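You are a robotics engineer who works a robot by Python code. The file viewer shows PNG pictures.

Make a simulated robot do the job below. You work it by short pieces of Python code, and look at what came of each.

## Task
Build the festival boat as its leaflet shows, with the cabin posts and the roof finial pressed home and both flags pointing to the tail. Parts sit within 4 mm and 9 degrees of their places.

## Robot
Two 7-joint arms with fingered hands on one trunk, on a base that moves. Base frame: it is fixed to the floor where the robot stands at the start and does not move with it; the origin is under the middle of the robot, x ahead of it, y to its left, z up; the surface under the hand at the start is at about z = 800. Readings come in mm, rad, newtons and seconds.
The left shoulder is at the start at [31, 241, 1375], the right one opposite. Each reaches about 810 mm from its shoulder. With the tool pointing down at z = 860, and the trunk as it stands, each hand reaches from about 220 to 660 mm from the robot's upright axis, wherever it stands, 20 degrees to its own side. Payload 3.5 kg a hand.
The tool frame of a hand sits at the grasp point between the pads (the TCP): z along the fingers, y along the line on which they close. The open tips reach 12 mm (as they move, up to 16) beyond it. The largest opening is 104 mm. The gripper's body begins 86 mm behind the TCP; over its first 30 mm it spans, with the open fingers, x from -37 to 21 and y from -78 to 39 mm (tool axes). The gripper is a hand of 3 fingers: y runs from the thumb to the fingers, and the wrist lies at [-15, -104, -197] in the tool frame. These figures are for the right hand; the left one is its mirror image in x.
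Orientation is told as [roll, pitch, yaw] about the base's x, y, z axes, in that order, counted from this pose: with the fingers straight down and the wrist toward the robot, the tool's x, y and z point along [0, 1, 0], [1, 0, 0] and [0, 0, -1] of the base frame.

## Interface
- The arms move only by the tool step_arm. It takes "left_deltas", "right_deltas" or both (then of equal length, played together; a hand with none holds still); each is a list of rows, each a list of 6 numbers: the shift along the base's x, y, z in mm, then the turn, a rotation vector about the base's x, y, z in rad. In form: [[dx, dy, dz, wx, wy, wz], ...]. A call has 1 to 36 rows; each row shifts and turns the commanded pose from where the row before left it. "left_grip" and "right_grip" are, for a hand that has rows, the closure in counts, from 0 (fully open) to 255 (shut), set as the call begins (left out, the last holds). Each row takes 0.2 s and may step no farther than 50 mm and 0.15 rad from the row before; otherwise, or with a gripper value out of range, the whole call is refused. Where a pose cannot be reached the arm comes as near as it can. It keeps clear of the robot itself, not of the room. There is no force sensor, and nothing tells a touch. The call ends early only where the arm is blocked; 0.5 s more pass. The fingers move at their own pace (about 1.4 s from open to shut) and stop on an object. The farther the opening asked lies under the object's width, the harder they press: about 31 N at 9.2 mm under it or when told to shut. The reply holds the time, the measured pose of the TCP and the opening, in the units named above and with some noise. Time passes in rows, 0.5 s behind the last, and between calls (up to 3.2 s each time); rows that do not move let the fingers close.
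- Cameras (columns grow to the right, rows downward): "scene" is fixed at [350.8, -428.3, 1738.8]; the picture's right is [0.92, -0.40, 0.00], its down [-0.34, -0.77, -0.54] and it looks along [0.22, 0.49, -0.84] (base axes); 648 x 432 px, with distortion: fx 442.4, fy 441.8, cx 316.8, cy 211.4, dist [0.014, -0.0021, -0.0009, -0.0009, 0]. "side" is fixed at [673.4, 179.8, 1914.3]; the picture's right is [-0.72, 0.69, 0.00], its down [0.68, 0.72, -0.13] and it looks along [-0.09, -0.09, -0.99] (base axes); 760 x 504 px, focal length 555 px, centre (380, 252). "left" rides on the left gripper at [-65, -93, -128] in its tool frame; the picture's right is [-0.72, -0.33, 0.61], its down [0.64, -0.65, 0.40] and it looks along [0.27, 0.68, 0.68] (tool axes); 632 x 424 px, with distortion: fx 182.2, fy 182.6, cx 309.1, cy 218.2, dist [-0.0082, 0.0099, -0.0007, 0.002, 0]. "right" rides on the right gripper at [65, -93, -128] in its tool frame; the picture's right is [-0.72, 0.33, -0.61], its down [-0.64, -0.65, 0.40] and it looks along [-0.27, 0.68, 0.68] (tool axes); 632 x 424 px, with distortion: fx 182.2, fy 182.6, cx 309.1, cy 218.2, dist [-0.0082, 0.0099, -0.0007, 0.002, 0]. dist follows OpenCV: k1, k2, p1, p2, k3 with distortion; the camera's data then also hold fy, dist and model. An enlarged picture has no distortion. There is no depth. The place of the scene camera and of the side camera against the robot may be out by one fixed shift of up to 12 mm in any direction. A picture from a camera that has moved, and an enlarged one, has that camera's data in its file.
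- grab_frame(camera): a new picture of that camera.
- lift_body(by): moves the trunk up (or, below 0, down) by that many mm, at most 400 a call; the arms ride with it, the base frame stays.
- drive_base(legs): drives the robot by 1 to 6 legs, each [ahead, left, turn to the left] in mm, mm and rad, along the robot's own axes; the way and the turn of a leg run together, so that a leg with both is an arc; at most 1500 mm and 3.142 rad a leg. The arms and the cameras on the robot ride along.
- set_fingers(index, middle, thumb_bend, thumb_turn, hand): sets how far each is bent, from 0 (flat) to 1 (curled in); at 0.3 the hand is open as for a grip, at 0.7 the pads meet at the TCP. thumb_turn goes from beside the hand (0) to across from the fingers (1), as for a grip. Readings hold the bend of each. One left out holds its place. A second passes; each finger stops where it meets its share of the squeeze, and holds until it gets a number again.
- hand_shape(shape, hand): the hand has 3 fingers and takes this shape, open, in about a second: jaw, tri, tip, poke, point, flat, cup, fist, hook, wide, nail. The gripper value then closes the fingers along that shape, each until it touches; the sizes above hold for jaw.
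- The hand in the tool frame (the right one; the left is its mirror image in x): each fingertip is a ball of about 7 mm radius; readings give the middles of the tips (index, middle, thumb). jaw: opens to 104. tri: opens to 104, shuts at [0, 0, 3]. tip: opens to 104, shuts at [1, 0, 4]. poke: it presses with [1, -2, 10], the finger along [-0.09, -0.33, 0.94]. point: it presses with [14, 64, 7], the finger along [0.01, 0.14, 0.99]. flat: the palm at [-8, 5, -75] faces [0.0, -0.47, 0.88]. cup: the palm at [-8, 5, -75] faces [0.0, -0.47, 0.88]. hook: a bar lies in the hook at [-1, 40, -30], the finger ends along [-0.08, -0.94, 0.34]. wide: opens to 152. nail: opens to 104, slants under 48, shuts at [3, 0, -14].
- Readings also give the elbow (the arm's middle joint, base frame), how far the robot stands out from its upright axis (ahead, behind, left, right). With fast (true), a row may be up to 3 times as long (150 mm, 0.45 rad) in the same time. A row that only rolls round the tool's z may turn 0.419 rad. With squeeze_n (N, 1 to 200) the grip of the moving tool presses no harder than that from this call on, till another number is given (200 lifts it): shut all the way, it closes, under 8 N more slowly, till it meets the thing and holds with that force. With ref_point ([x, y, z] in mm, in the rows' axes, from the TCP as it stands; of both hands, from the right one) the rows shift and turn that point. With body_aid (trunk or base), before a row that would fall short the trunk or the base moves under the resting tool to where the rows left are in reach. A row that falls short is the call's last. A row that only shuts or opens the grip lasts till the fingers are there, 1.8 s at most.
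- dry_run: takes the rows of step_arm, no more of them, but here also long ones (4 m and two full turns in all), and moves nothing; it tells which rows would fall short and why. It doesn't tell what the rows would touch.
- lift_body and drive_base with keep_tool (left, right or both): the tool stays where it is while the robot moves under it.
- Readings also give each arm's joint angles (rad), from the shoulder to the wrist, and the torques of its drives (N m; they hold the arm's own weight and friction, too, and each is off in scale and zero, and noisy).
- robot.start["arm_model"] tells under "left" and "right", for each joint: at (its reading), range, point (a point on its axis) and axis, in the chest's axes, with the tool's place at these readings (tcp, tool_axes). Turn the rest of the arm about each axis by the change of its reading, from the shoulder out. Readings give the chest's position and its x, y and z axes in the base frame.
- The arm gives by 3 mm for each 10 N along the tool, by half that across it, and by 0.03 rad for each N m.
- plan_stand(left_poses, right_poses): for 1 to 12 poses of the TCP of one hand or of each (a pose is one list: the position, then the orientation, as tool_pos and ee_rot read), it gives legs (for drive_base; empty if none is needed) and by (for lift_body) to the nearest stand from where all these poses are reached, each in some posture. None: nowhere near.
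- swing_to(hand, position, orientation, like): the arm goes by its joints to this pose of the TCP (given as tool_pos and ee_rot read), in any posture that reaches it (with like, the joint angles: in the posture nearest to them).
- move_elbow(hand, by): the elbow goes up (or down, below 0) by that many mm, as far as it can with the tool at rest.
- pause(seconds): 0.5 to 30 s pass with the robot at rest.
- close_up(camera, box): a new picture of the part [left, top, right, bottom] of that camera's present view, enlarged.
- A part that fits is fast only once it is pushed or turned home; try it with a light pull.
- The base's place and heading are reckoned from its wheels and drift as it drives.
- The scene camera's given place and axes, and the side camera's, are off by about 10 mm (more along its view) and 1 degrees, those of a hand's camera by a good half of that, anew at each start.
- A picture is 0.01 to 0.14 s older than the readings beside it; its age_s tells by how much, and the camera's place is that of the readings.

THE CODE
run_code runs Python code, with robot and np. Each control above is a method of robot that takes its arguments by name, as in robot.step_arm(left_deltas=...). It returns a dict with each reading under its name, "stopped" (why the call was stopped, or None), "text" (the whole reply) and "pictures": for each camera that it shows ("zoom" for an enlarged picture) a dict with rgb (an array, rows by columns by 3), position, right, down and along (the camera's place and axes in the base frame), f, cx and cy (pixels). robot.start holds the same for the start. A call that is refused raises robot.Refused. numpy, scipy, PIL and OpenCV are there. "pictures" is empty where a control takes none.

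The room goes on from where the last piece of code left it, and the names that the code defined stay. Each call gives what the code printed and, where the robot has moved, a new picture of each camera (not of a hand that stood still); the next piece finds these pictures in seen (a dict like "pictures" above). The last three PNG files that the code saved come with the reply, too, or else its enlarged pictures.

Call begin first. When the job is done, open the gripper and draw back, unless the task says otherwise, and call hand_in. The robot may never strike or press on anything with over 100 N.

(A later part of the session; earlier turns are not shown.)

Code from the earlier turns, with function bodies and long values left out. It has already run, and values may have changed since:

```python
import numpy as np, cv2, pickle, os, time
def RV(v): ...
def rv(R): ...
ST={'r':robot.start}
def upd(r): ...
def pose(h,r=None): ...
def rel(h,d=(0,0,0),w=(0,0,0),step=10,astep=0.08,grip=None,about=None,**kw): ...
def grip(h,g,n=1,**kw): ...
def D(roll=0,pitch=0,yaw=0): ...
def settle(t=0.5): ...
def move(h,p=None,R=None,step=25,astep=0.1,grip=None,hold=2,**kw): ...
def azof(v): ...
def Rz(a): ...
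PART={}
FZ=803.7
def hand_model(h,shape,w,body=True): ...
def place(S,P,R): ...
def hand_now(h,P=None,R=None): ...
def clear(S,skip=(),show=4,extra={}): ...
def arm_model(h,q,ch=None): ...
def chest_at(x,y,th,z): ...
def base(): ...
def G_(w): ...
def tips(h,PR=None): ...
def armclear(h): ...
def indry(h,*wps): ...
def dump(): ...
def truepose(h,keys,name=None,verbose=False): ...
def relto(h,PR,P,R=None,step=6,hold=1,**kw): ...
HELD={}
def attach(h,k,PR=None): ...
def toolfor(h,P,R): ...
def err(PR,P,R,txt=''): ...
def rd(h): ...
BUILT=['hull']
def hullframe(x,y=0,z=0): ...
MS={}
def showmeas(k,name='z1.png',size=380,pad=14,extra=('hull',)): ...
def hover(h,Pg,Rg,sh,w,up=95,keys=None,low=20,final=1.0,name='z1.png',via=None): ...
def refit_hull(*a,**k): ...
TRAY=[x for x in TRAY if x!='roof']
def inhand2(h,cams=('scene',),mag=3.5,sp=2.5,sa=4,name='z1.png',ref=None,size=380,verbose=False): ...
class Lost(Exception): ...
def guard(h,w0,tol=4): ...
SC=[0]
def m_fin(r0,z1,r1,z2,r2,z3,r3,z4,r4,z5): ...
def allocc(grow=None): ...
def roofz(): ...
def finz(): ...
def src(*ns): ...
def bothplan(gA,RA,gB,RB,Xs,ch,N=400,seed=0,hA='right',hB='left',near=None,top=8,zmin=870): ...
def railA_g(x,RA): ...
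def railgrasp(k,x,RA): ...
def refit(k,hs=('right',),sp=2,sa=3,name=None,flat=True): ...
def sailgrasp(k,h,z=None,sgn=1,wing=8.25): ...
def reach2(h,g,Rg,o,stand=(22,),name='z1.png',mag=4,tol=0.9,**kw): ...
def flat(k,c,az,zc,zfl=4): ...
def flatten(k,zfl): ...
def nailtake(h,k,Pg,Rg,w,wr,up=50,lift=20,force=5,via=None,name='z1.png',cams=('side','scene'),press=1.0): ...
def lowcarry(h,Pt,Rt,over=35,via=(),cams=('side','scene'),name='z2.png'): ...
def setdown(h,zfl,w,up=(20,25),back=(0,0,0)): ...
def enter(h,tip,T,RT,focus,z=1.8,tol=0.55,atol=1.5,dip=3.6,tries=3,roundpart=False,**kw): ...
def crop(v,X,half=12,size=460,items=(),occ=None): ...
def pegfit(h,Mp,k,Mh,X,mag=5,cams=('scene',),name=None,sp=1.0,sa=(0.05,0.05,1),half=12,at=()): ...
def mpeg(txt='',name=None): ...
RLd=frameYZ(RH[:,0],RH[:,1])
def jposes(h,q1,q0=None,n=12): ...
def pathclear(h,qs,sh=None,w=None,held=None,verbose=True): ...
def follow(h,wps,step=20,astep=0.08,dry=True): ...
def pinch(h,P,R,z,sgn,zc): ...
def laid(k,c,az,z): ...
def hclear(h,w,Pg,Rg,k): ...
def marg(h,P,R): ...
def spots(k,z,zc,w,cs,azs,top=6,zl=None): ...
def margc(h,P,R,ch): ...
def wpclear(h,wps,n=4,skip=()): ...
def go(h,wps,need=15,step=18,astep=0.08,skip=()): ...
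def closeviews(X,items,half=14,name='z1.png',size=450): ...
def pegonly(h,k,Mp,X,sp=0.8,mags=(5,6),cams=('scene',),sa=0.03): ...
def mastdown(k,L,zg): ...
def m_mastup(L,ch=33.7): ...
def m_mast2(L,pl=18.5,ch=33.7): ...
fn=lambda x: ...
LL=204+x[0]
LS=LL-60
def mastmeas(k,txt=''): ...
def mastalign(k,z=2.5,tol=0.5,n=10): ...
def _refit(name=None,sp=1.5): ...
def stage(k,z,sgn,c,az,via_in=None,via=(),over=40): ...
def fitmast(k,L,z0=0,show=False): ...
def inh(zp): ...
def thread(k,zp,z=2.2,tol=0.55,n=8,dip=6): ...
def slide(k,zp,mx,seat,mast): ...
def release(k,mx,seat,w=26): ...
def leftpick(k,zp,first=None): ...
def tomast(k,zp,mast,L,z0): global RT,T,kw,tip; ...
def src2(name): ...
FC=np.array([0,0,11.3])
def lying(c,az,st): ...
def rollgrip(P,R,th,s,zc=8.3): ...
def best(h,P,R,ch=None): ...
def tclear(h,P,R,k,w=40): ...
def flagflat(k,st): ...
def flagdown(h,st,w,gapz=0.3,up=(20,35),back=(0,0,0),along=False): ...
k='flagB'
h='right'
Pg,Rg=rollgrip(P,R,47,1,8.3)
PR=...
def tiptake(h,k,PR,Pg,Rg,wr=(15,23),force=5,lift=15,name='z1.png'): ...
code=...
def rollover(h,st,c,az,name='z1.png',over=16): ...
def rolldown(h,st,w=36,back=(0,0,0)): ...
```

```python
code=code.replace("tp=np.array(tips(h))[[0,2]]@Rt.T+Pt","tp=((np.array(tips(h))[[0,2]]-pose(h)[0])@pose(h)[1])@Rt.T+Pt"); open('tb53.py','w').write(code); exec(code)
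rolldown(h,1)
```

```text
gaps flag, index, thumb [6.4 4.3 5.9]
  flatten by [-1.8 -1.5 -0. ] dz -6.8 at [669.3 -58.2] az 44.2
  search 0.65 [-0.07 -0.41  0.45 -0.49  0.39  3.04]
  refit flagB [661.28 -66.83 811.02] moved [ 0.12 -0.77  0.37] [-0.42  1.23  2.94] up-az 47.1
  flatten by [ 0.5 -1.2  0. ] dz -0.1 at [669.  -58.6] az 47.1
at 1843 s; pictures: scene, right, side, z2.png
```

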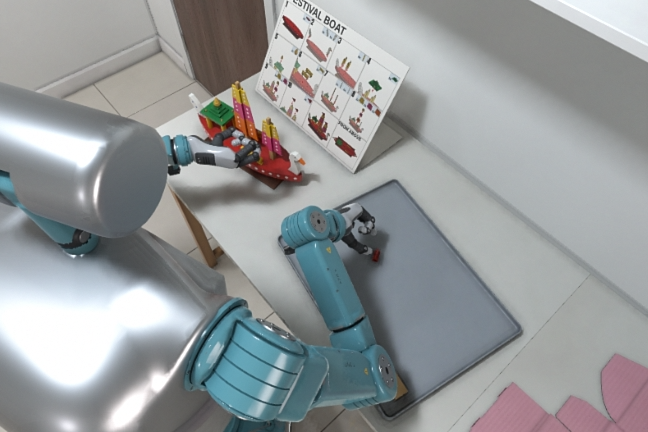

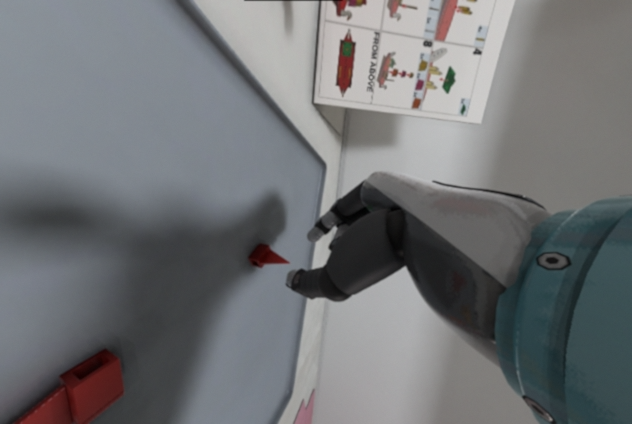

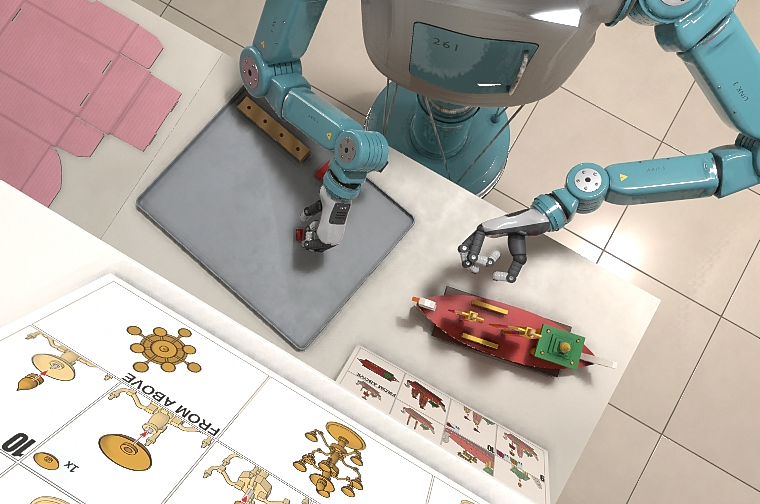

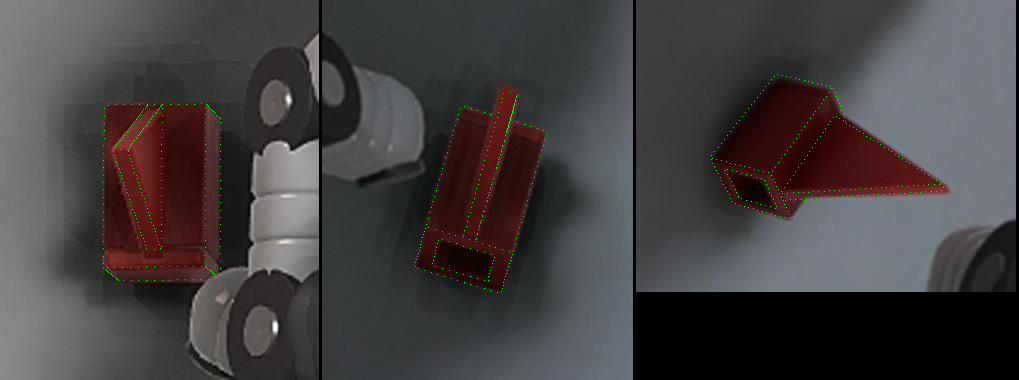

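```python
M,P,R=PART[k]; Pm,Rm=rollgrip(P,R,0,1,85); print(go(h,[(Pm,Rm)],need=8)); settle(); refit(k,name=None); flagflat(k,1)
M,P,R=PART[k]; Pg,Rg=rollgrip(P,R,47,1,8.0)
for c,az in(((610,15),70),((615,10),65),((600,25),75)):
    P2,R2=lying(np.array(c,float),az,2); Pq,Rq=rollgrip(P2,R2,-41,1,7); m,q=best(h,Pq,Rq); Pl,Rl=pinch('left',P2,R2@Rz(180),11.3,-1,FZ+15.6)
    print(c,az,round(m,2),round(marg('left',Pl,Rl),2),round(hclear('left',22,Pl,Rl,k))); clear(place(hand_model(h,'tip',38),Pq,Rq),skip=[k]); clear(arm_model(h,q))
PR=hover(h,Pg,Rg,'tip',38,up=60,low=24,final=3,name='z2.png')
o=tiptake(h,k,PR,Pg,Rg,wr=(11,23))
```

```text
to [669. -59. 892.] 31 hand-flagB
  arm right rim 66, rack 70 q [ 0.36  0.5  -0.11  2.19  0.52 -1.63  0.21] marg 0.32
True
  search 0.59 [ 0.45  0.09  0.48 -1.18  0.88 -1.05]
  refit flagB [661.68 -66.62 811.61] moved [0.4  0.21 0.96] [-0.85  0.76  0.1 ] up-az 47.2
  flatten by [ 0.9 -0.8 -0. ] dz -0.7 at [669.4 -58.3] az 47.2
(610, 15) 70 0.42 0.36 50
  clear table 2.9, rim 26.9, flagA 89.9, head 121.1
  clear rim 112.4, rack 112.8, flagA 119.5, table 124.1
(615, 10) 65 0.45 0.33 53
  clear table 2.9, rim 31.4, flagA 88.4, head 120.9
  clear table 53.2, rim 61.8, rack 81.7, flagA 96.5
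(600, 25) 75 0.41 0.4 43
  clear table 2.9, rim 18.8, flagA 95.7, head 116.0
  clear rack 112.2, rim 113.3, flagA 120.0, table 124.1
  clear table 4.2, flagB 7.6, flagA 90.4, rim 95.3
  arm right rim 59, rack 62 q [ 0.28  0.39  0.28  1.72  1.26 -1.48  0.01] marg 0.53
    err [ -0.52  -0.75 -22.07] deg [ 0.05 -0.04  0.08]
    err [-0.42 -0.16 -2.87] deg [ 0.09 -0.16  0.14]
  arm right rack 46, rim 50 q [ 0.25  0.36  0.26  1.57  1.25 -1.4  -0.15] marg 0.61
    err [ 1.46 -1.41 -2.28] deg [-0.05 -0.08  0.21]
    err [ 0.86  0.84 -1.11] deg [-0.07 -0.09  0.08]
    err [ 1.37  0.69 -1.09] deg [-0.04 -0.01 -0.04]
  right w 14.7 [[0.1, 15.4, 4.8], [-7.8, -3.2, -55.1], [0.4, -17.7, 3.0]]
  right w 15.6 [[-0.2, 15.5, 4.5], [-8.8, -2.5, -54.6], [0.4, -17.7, 3.0]]
  search 0.60 [-0.51 -0.58  0.1  -3.91  3.95 -1.45]
  fit right 80/141, side 116/184, scene 124/156
  moved [-0.02 -0.02  0.01 -0.09  0.15  0.09] sd [0.18 0.2  0.39 0.92 0.71 0.82]
  in hand [  0.24 -12.94   3.69] change [ 0.7  -1.64 -0.33] [3.57 0.68 5.29] tool-read [0.22 1.63 0.35]
  middle in hand [-0.8  -1.71  4.4 ]
[[-0.72  0.69 -0.09]
 [-0.11  0.02  0.99]
 [ 0.69  0.72  0.06]]
at 1861 s; pictures: scene, right, side, z2.png, z1.png
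```

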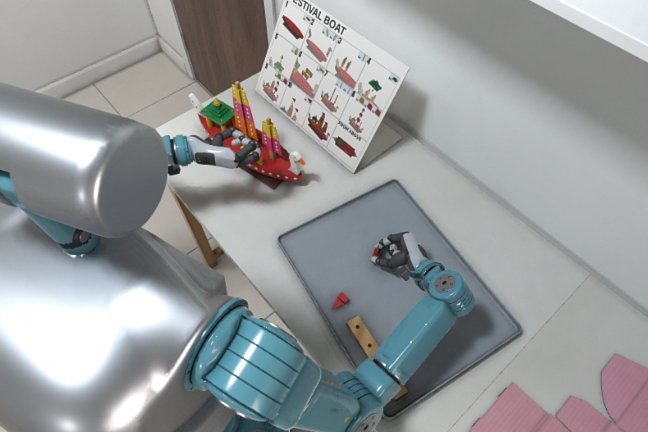

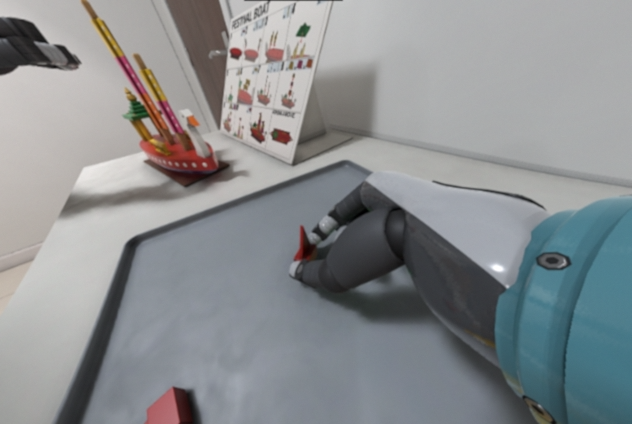

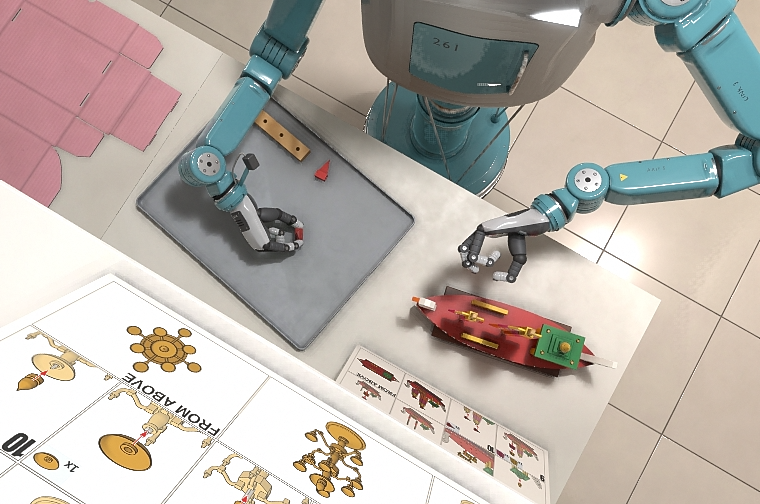

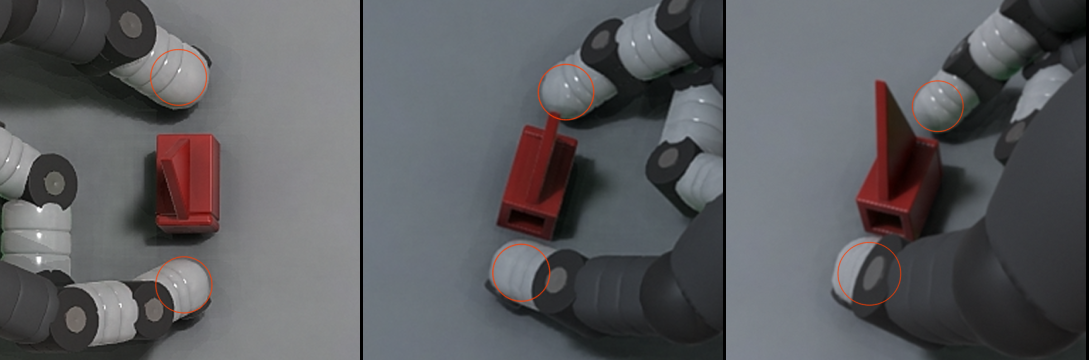

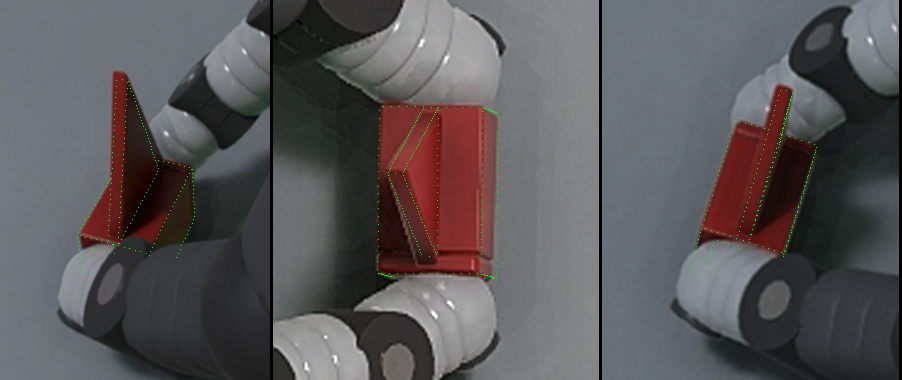

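```python
rel(h,[0,0,10],step=5); r=upd(robot.move_elbow(hand=h,by=50)); settle(); armclear(h); rd(h)
o=rollover(h,2,(612,15),70)
```

```text
arm right rack 82, rim 89 q [ 0.22  0.71 -0.07  1.63  1.55 -1.06 -0.02] marg 0.88
  right w 15.6 [[-0.2, 15.5, 4.5], [-8.8, -2.5, -54.6], [0.4, -17.7, 3.0]]
  lean at the end 44 clear 4.2
  clear table 2.6, rim 27.5, flagA 93.2, head 121.7
  arm right rim 90, rack 92 q [ 0.31  0.72 -0.39  2.1   0.65 -1.13  0.2 ] marg 0.42
  arm right rim 57, rack 63 q [ 0.41  0.5  -0.91  2.15 -0.29 -1.41  0.03] marg 0.36
  arm right rim 56, rack 63 q [ 0.4   0.49 -0.92  2.13 -0.3  -1.39  0.04] marg 0.38
  search 0.55 [-0.05  0.91 -0.13 -0.28 -0.62  0.44]
  fit right 91/140, side 70/111, scene 34/88
  moved [ 0.02  0.01 -0.01 -0.05  0.06  0.04] sd [0.2  0.26 0.22 1.25 0.76 0.75]
  in hand [  0.19 -11.81   3.78] change [-0.05  1.13  0.09] [-0.14 -0.32 -0.82] tool-read [-1.34  0.58  0.55]
  middle in hand [-0.69 -0.57  4.45] tilt [-0.86 -0.    0.65]
at 1870 s; pictures: scene, right, side, z1.png
```

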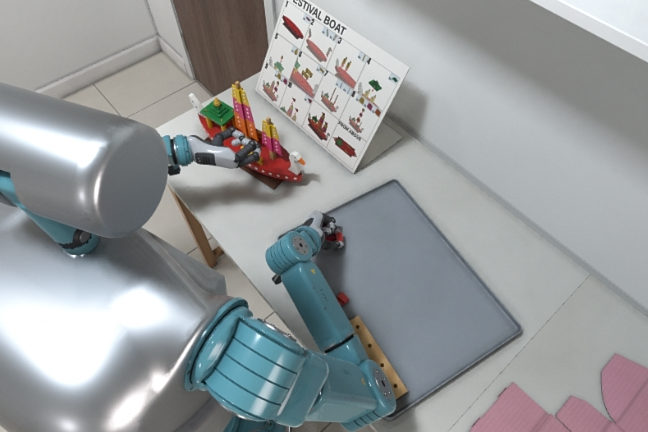

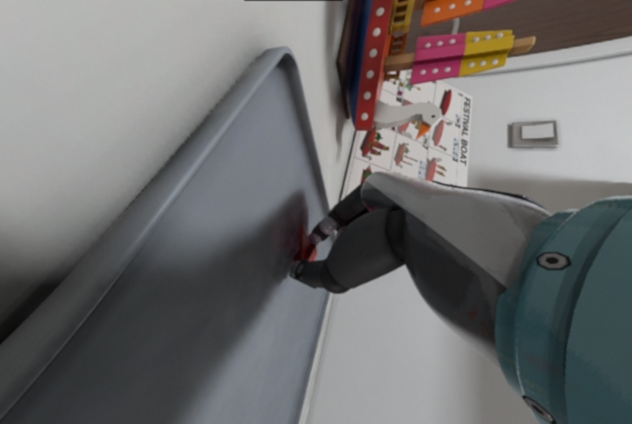

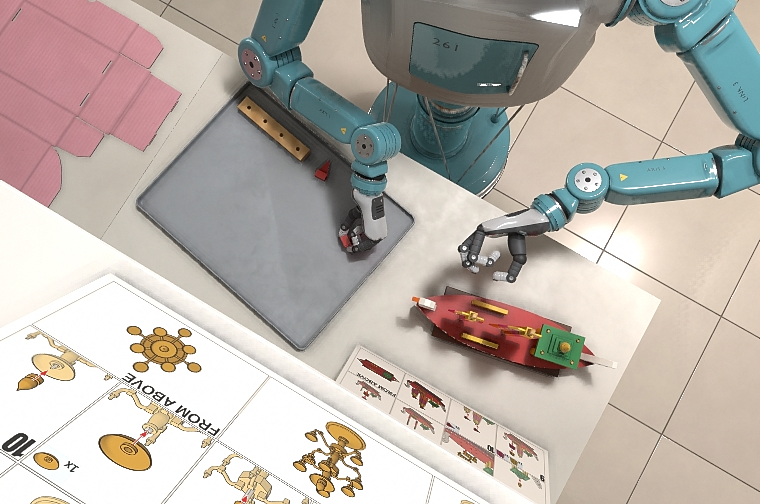

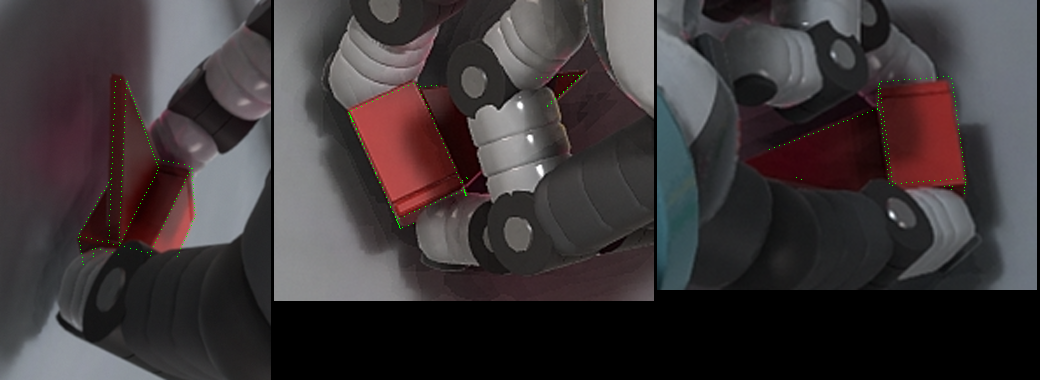

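```python
rolldown(h,2)
print(go(h,[([640,-50,900],D(0,0,65)),([680,-150,930],D(0,0,60))],need=15)); settle(); refit(k,name='z1.png'); flagflat(k,2)
```

```text
gaps flag, index, thumb [7.8 7.2 8.7]
  flatten by [ 0.9  0.  -0. ] dz -8.1 at [610.9  16.7] az 70.6
  search 0.61 [0.64 0.52 0.02 0.54 0.28 3.05]
  refit flagB [608.21   6.71 810.86] moved [1.02 0.68 0.21] [0.02 1.08 3.74] up-az 74.4
  flatten by [ 0.  -1.1  0. ] dz -0.1 at [611.2  17.6] az 74.4
   to [640. -50. 900.] 49 hand-flagB
   to [ 680. -150.  930.] 96 hand-table
  arm right rim 126, table 126 q [ 0.16  0.81  0.23  2.23  1.03 -1.52 -0.03] marg 0.29
True
  search 0.70 [ 0.08  0.21 -0.45  1.62 -0.69  0.01]
  refit flagB [608.45   6.91 809.96] moved [ 0.24  0.2  -0.69] [1.76 1.24 0.94] up-az 75.3
  flatten by [-1.8 -1.3 -0. ] dz 0.4 at [611.3  17.8] az 75.3
at 1883 s; pictures: scene, right, side, z2.png, z1.png
```

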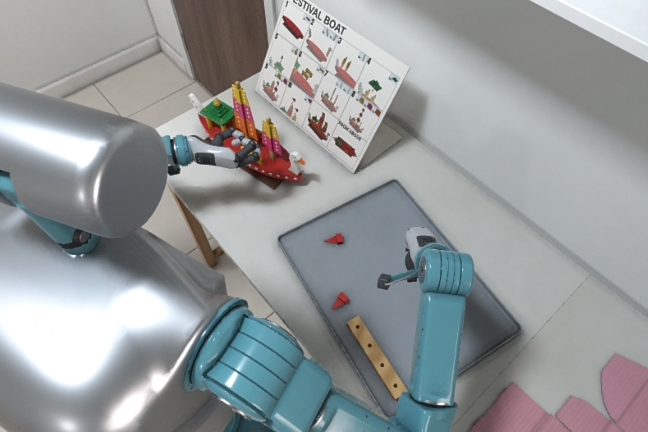

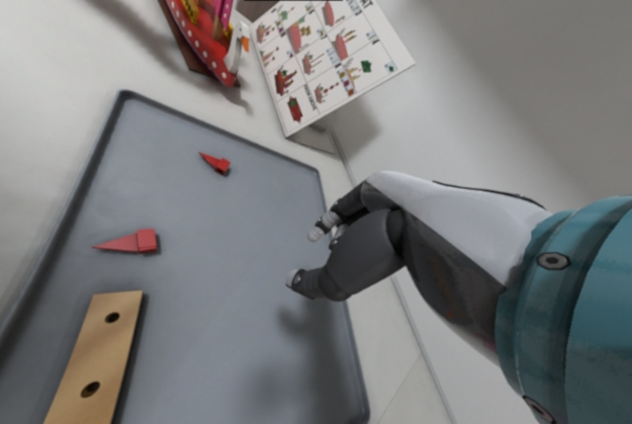

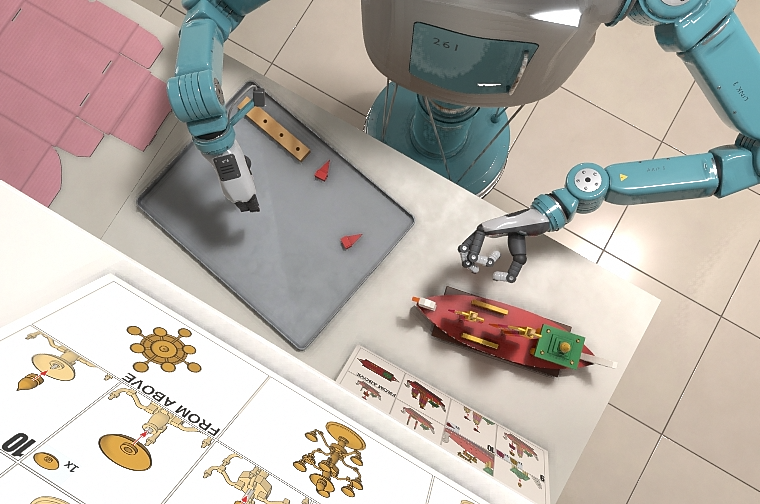

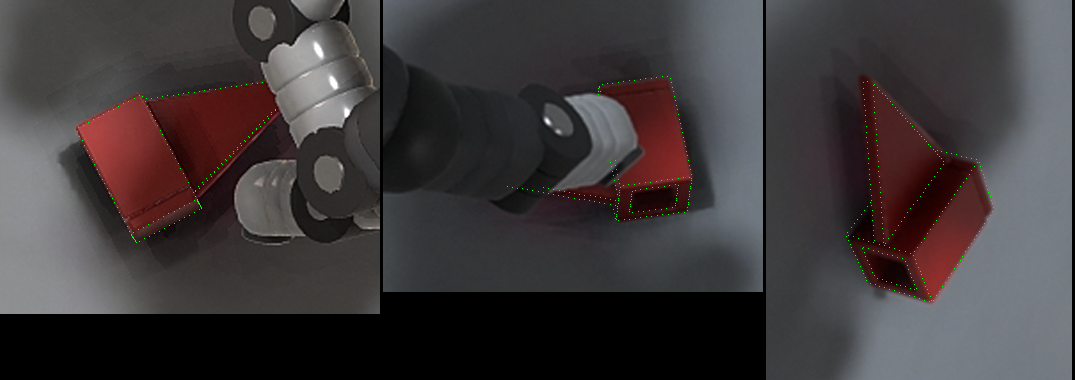

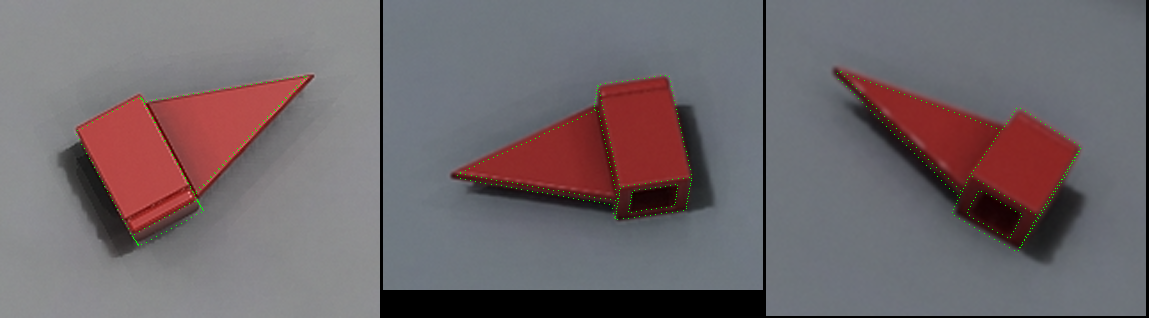

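```python
code='''
def turnmodel(k):
    M,P,R=PART[k]; assert M[0][:,0].min()<-30; PART[k]=[(M[0]@Rz(180).T,)+tuple(M[1:]),P,R@Rz(180)]
def leftflag(k,zp,first=None):
    h='left'; move('right',[690,-300,960],D(0,0,50)); armclear('right')
    M,P,R=PART[k]; assert R[2,1]>0.99 and M[0][:,0].max()>30
    Pg,Rg=pinch(h,P,R,zp,-1,FZ+15.6); yaw=azof(Rg[:,1]); p,r=pose(h)
    if not go(h,[(first or [460,270,max(p[2],1000)],RLd),([535,120,995],D(55,0,-55)),([585,45,925],D(10,0,(yaw-45)/2))],step=25,astep=0.1): return False
    o=nailtake(h,k,Pg,Rg,22,(7,13),up=55,lift=14,name='z2.png',cams=('side','scene','right'),press=0.5,force=6)
    if not o: return False
    inh(zp)
    if (HELD[h][1]+HELD[h][2]@[0,0,zp])[2]>-2.8: print('shallow'); return False
    if not go(h,[(pose(h)[0]+[0,0,25],pose(h)[1]),([615,10,885],D(30,0,(yaw-58)/2)),([625,20,915],D(60,0,-55)),([640,30,928],RLd)],astep=0.09): return False
    settle(); o=inhand2(h,cams=('side','scene','right'),mag=4,name='z1.png',sa=7); inh(zp); return True
'''
open('tb54.py','w').write(code); exec(code)
print(type(PART[k][0])); turnmodel(k); h='left'; ok=leftflag(k,12.0,first=[485,225,1020]); print(ok)
```

```text
<class 'tuple'>
  arm right table 154, rim 169 q [-0.18  0.76  0.87  2.2   1.23 -1.64 -0.24] marg 0.32
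   to [ 485.  225. 1020.] 70 hand-YB
   to [535. 120. 995.] 94 hand-mastS
   to [585.  45. 925.] 114 hand-flagB
  arm left mastL 153, YA 155 q [ 1.38  0.1  -1.43  1.68  0.84 -1.18  0.4 ] marg 0.50
  clear flagB 0.9, table 12.0, rim 50.4, head 110.4
  arm left mastS 142, YB 146 q [ 1.25 -0.03 -1.45  1.41  0.74 -1.07  0.61] marg 0.37
    err [  1.17  -2.13 -23.8 ] deg [-0.14  0.12 -0.11]
    err [ 0.16  1.12 -2.68] deg [-0.01 -0.03  0.17]
  arm left head 127, YB 138 q [ 1.17 -0.04 -1.51  1.32  0.67 -0.95  0.61] marg 0.36
    err [ 0.65 -0.85 -3.09] deg [-0.15 -0.13  0.09]
    err [-0.67  0.44 -0.12] deg [-0.14  0.04  0.06]
  left w 9.1 [[-3.5, 11.0, -13.0], [9.3, -3.9, -57.9], [-2.8, -13.7, -15.2]]
  left w 8.3 [[-3.5, 11.0, -13.0], [9.3, -3.9, -57.9], [-2.8, -13.7, -15.2]]
  search 0.59 [ -0.54   0.41  -2.83   1.35 -10.83  -0.51]
  fit left 103/142, scene 85/159, right 79/159
  moved [ 0.   -0.03  0.1   0.21 -0.07  0.12] sd [0.16 0.2  0.33 1.14 1.05 0.66]
  in hand [-14.19  -1.39  -3.04] change [ 0.01 -0.79  2.31] [-9.85  5.05 -0.03] tool-read [-0.97 -0.8   0.21]
[[ 0.01 -0.09  1.  ]
 [-0.99 -0.17 -0.01]
 [ 0.17 -0.98 -0.09]]
    pinch at [-2.24 -1.48 -4.09] rot [ 5.  -0.5  9.8] w 8.3
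   to [614.  21. 844.] 20 part-table
   to [615.  10. 885.] 47 part-table
   to [625.  20. 915.] 81 part-table
   to [640.  30. 928.] 20 hand-rim
  arm left table 97, rim 99 q [ 1.16  0.06 -1.84  1.64 -0.74 -0.96  0.27] marg 0.46
  no reference for left
  search 0.60 [ 0.54  0.64  0.98  3.38  0.08 -2.98]
  fit left 88/139, side 88/162, scene 67/124, right 18/67
  moved [ 0.11 -0.19 -0.01 -0.6  -0.44  0.03] sd [0.2  0.21 0.19 0.59 0.88 0.57]
  in hand [-13.38  -1.52  -1.89] change [ 0.81 -0.13  1.16] [-1.98  2.04  1.74] tool-read [-1.19 -1.26 -0.04]
    pinch at [-1.48 -1.3  -3.36] rot [ 7.1  1.1 11.7] w 9.6
True
at 1906 s; pictures: scene, right, left, side, z2.png, z1.png
```

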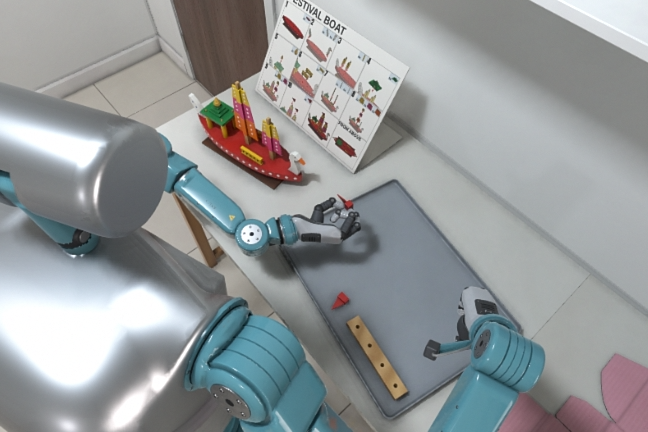

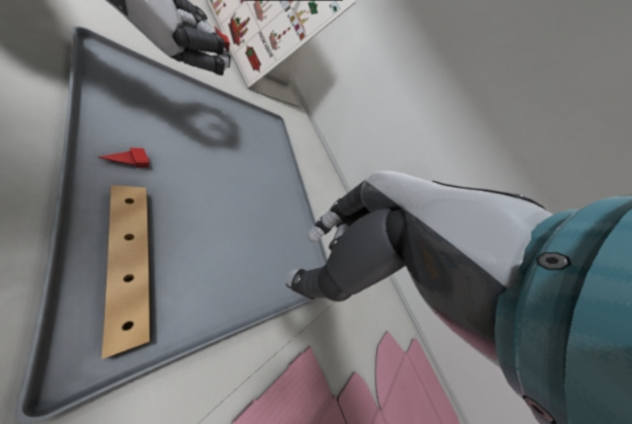

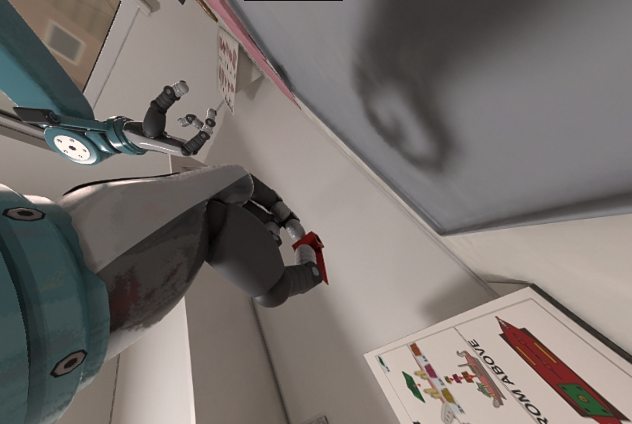

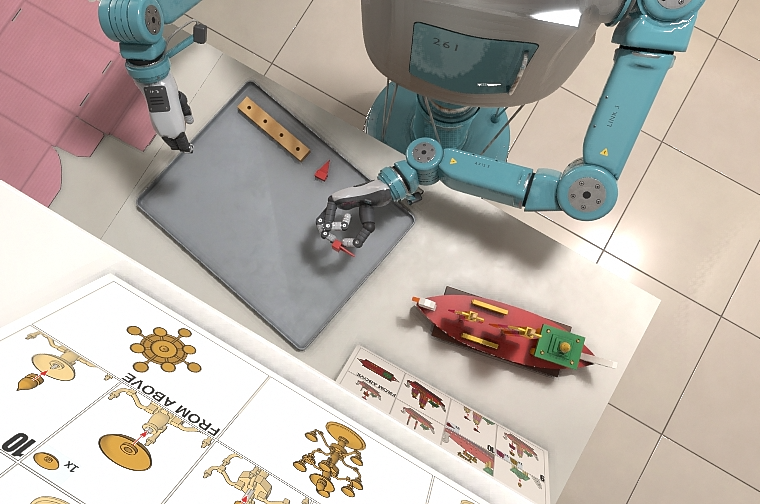

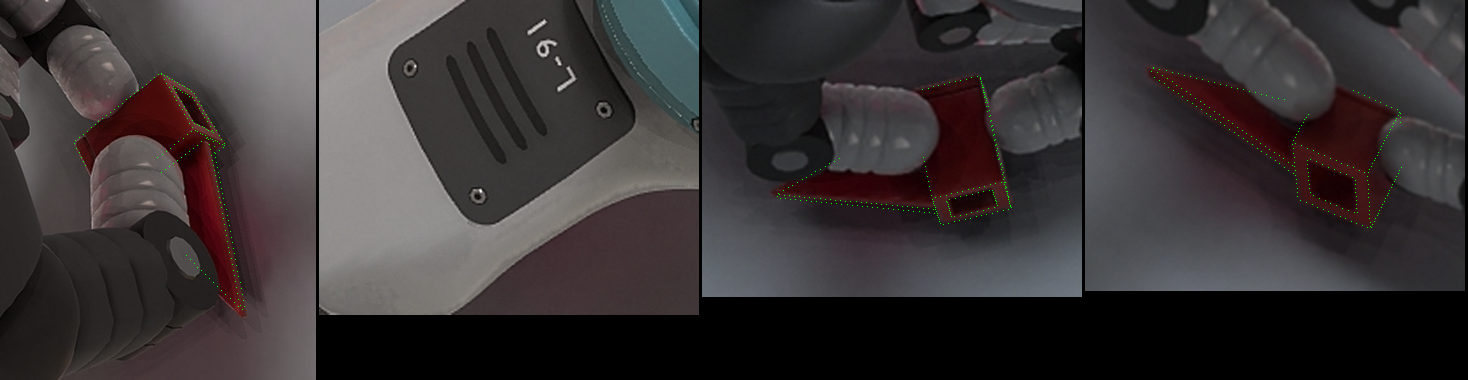

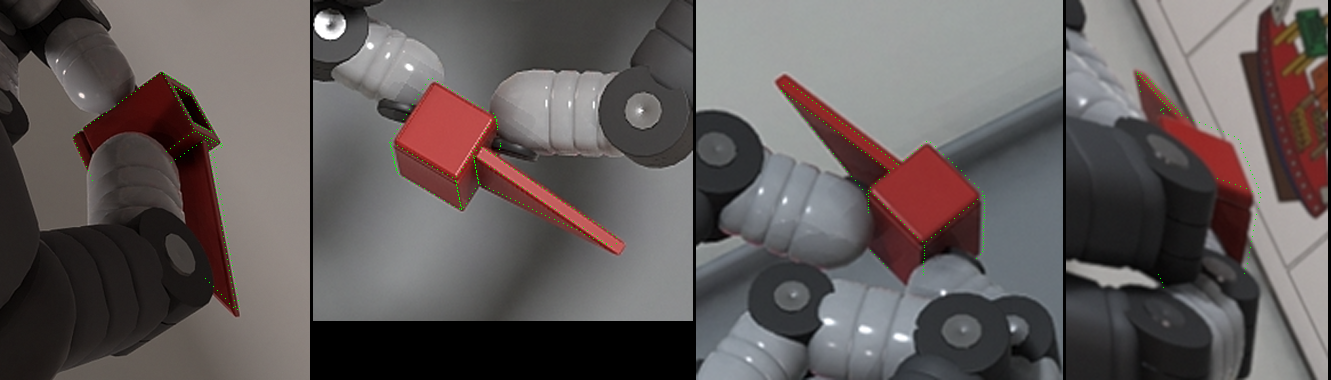

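```python
settle(3.0); o=inhand2(h,cams=('side','scene'),mag=4,name=None,sa=4); inh(12); print(SC)
z=(HELD[h][1]+HELD[h][2]@[0,0,12])[2]
if z<-2.5:
    ok=tomast(k,12,'mastS',LS,127); print(ok)
    if ok: showmeas(k,'z1.png',380)
```

```text
no reference for left
  search 0.62 [-0.22  0.65  0.12  1.8   0.62  4.03]
  fit left 87/139, side 96/161, scene 72/122
  moved [-0.01  0.04 -0.01  0.08  0.11  0.06] sd [0.18 0.22 0.2  0.64 0.84 0.53]
  in hand [-13.41  -2.64  -1.22] change [-0.03 -1.12  0.67] [4.45 0.19 2.63] tool-read [-1.29 -1.25 -0.13]
    pinch at [-1.53 -1.76 -2.69] rot [7.  4.2 7.3] w 8.2
[np.float64(0.6209584451621598)]
  mastS top moved [ 0.12 -0.06 -0.  ] lean/yaw [ 0.1  -0.24 -1.86]
   to [ 620.   50. 1035.] 49 hand-rim
   to [ 540.  190. 1040.] 76 part-mastS
   to [ 554.  280. 1040.] 28 part-YA
   to [ 554.  280. 1035.] 27 part-YA
   to [ 554.  280. 1023.] 16 part-mastS
  arm left YA 148, mastL 150 q [ 1.35  0.85 -1.63  2.12 -0.49 -0.66  0.31] marg 0.40
  search 0.61 [ 0.94 -0.82 -0.28 -2.29 -4.19 -0.31]
   tip [-2.97 -0.28 15.89] deg [-2.65  4.85 -0.72] | slip [-2.02 -0.87 -0.03] [-2.5   4.95 -0.81]
    pinch at [-1.46 -0.72 -2.51] rot [ 8.8 -1.   8.8] w 7.7
  search 0.61 [-0.44  1.    0.67  3.67  2.01 -0.69]
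    pinch at [-1.17 -1.28 -2.45] rot [9.8 1.9 9.5] w 7.3
True
at 1917 s; pictures: scene, left, side, z1.png
```

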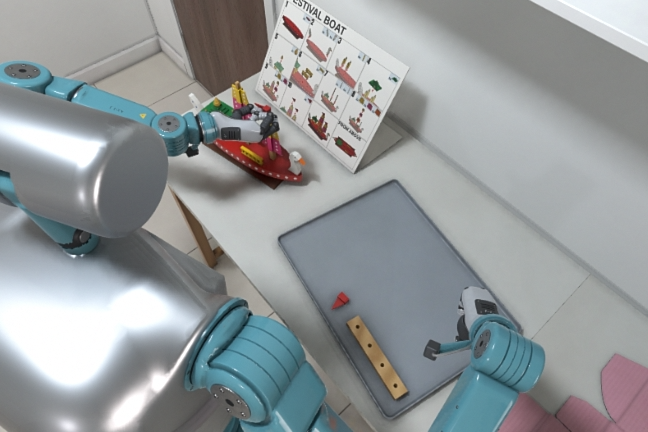

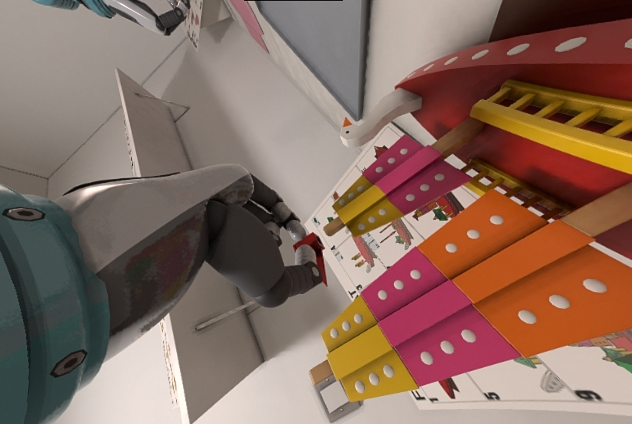

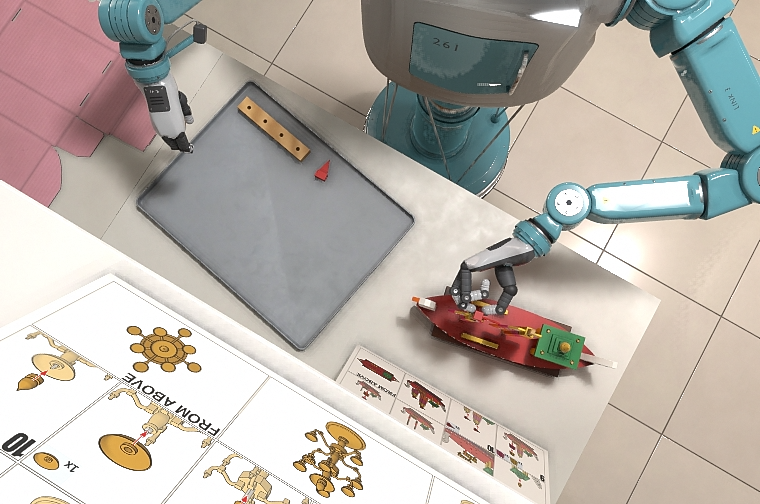

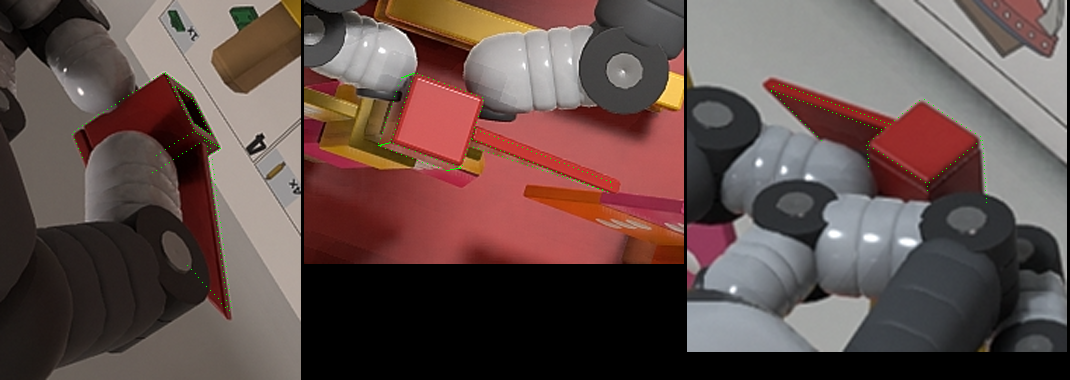

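```python
ok=thread(k,12); print(ok); showmeas(k,'z1.png',380)
if ok:
    ok=slide(k,12,88,124.8,'mastS'); print(ok); showmeas(k,'z3.png',380)
    if ok:
        release(k,88,124.8,w=22); refit_hull(); REF=[b for b in BUILT if not b.startswith('rail')]; print(BUILT,TRAY)
```

```text
s tip [ 2.32 -0.18  7.96] deg [-0.09 -2.89 -1.32] | slip [ 1.21 -0.12  0.24] [-0.55 -3.02 -1.29]
  search 0.62 [-0.23 -0.02  0.16  1.03  0.8  -0.1 ]
  0 tip [-0.24  0.02  2.63] deg [-0.28 -0.49 -1.32] | slip [-0.07 -0.11  0.03] [ 0.15  0.06 -0.01]
  search 0.66 [-0.13  0.19  0.12  1.44  0.72  0.28]
  dip tip [ 0.45 -0.23 -6.34] deg [-0.31 -1.5  -0.55] | slip [ 0.35 -0.1   0.07] [ 0.03 -0.99  0.69]
    pinch at [-1.03 -1.32 -2.21] rot [9.8 2.8 8.7] w 7.3
True
  start tip [ 0.39 -0.26 11.99] deg [-0.21 -1.74 -1.11] | slip [ 0.35 -0.1   0.07] [ 0.03 -0.99  0.69]
  clear YB 7.7, PB 23.8, YA 24.9, mastL 44.2
  search 0.63 [-0.03  0.04 -0.43 -1.03 -0.54 -1.15]
  dz 7 tip [ 0.37 -0.45  4.81] deg [-0.24 -0.4  -2.69] | slip [-0.18  0.12 -0.33] [-0.22  1.34 -1.57]
    pinch at [-1.37 -1.45 -2.3 ] rot [ 9.8  1.4 10.5] w 7.1
  search 0.62 [-0.31  0.19  0.1   0.53 -0.59  0.03]
  dz 4 tip [0.11 0.22 0.92] deg [-1.78 -0.02 -0.5 ] | slip [-0.09 -0.21  0.07] [-1.51  0.34 -0.19]
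    pinch at [-1.31 -1.45 -2.43] rot [11.2  0.8 10.7] w 7.0
True
  fit side 137/232, scene 110/212, left 128/235
  moved [-0.    0.05 -0.06  0.21 -0.03  0.03] sd [0.15 0.17 0.18 0.57 0.76 0.43]
  flagB origin tip [ 0.61 -0.67  0.14] deg [-1.39 -1.88 -0.1 ] | slip
  hull moved [-0.02 -0.02  0.01] deg -0.00
['hull', 'tail', 'head', 'post3', 'post2', 'post1', 'post0', 'roof', 'fin', 'railA', 'railB', 'mastL', 'mastS', 'O', 'PB', 'YA', 'PA', 'YB', 'flagB'] ['flagA']
at 1927 s; pictures: scene, left, side, z1.png, z3.png, z2.png
```

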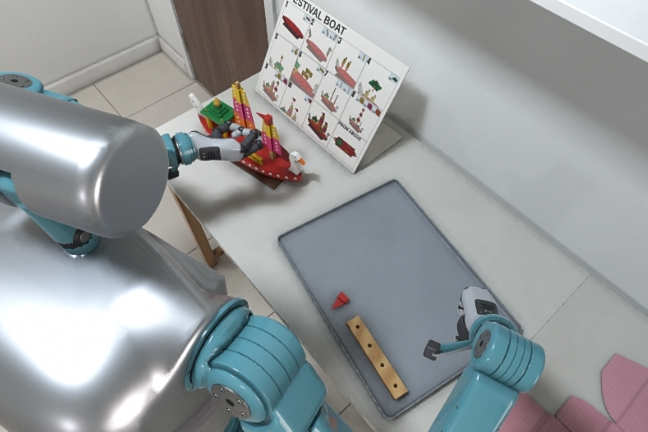

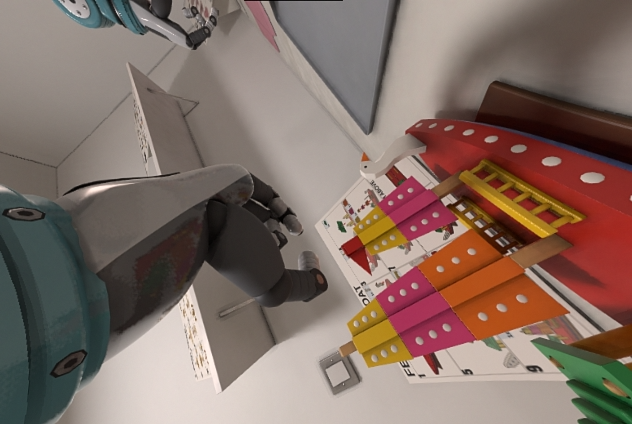

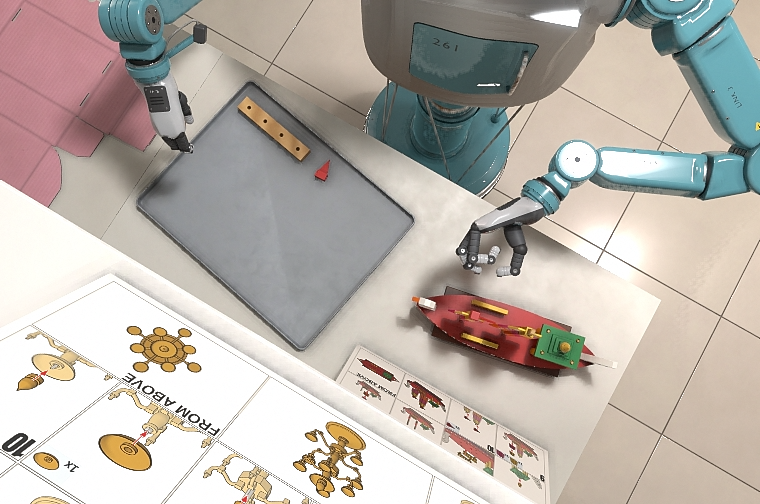

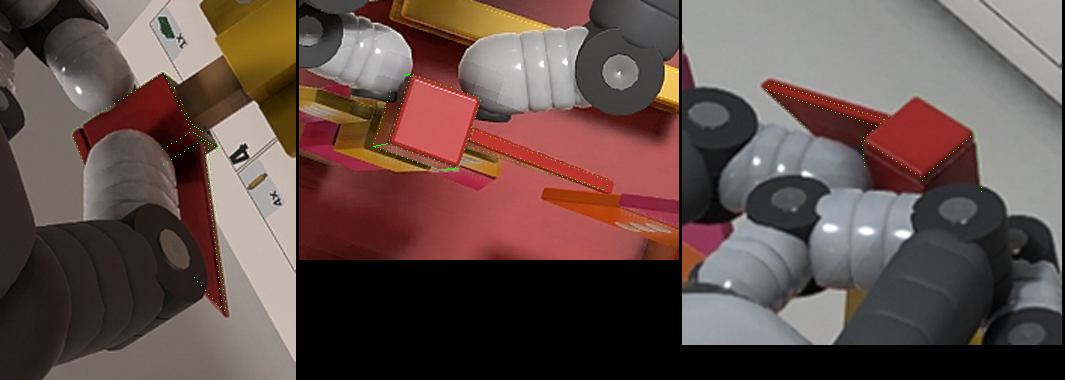

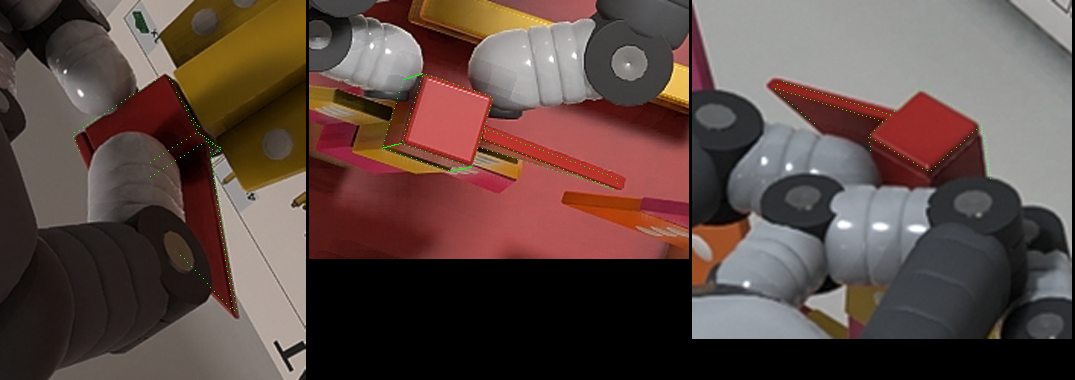

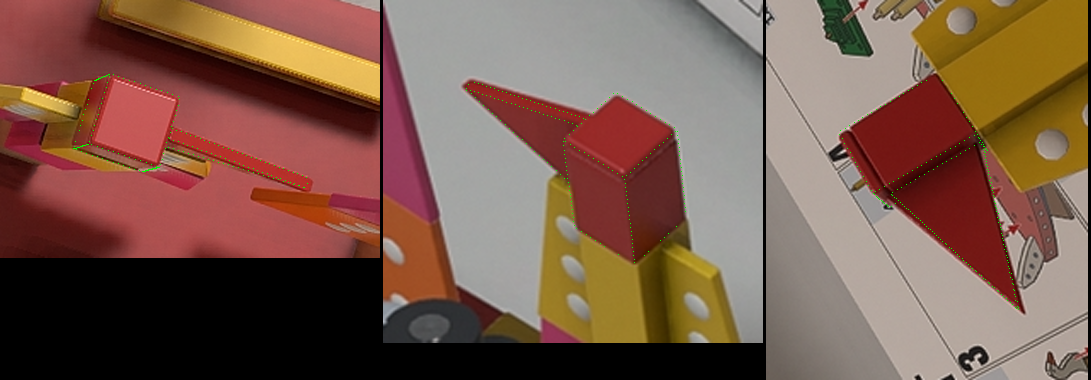

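```python
Rprev=pose('left')[1]; k='flagA'; M,P,R=PART[k]; bx,by,bt=base()
PgA,RgA=pinch('right',P,R,11.3,-1,FZ+15.6); P2,R2=lying(np.array([670,-60.]),40,0); Pq,Rq=pinch('right',P2,R2,11.3,-1,FZ+15.6)
Pr1,Rr1=rollgrip(P2,R2,47,1); Pr2,Rr2=rollgrip(P2,R2,-43,1); P3,R3=lying(np.array([612,15.]),72,2); Pr3,Rr3=rollgrip(P3,R3,-43,1); Pl,Rl=pinch('left',P3,R3@Rz(180),12,-1,FZ+15.6)
Tm=hullframe(5,0,LL)[0]
for z in(1190,1220,1250,1280):
    ch=chest_at(bx,by,bt,z)
    print(z,'pickA %.2f +55 %.2f lay %.2f roll %.2f %.2f %.2f | left pick %.2f'%tuple(best(hh,X,Y,ch)[0] for hh,X,Y in(('right',PgA,RgA),('right',PgA+[0,0,45],RgA),('right',Pq,Rq),('right',Pr1,Rr1),('right',Pr2,Rr2),('right',Pr3,Rr3),('left',Pl,Rl))),
      'main',[round(best('left',Tm+[0,0,dz],Y,ch)[0],2) for dz in(-6,45) for Y in(RLd,Rprev)],'via %.2f'%best('left',np.array([540,190,1095.]),Rprev,ch)[0])
```

```text
1190 pickA 0.05 +55 -1.00 lay 0.87 roll 0.86 0.44 0.42 | left pick 0.34 main [np.float64(0.47), np.float64(0.34), np.float64(0.41), np.float64(0.3)] via 0.14
1220 pickA 0.16 +55 -1.00 lay 0.82 roll 0.99 0.51 0.53 | left pick 0.31 main [np.float64(0.56), np.float64(0.42), np.float64(0.48), np.float64(0.36)] via 0.20
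1250 pickA 0.27 +55 0.14 lay 0.82 roll 1.02 0.59 0.65 | left pick 0.27 main [np.float64(0.65), np.float64(0.5), np.float64(0.55), np.float64(0.42)] via 0.26
1280 pickA 0.39 +55 0.24 lay 0.82 roll 1.02 0.64 0.78 | left pick 0.20 main [np.float64(0.75), np.float64(0.59), np.float64(0.63), np.float64(0.49)] via 0.34
at 1927 s; pictures: none, as the robot has not moved
```

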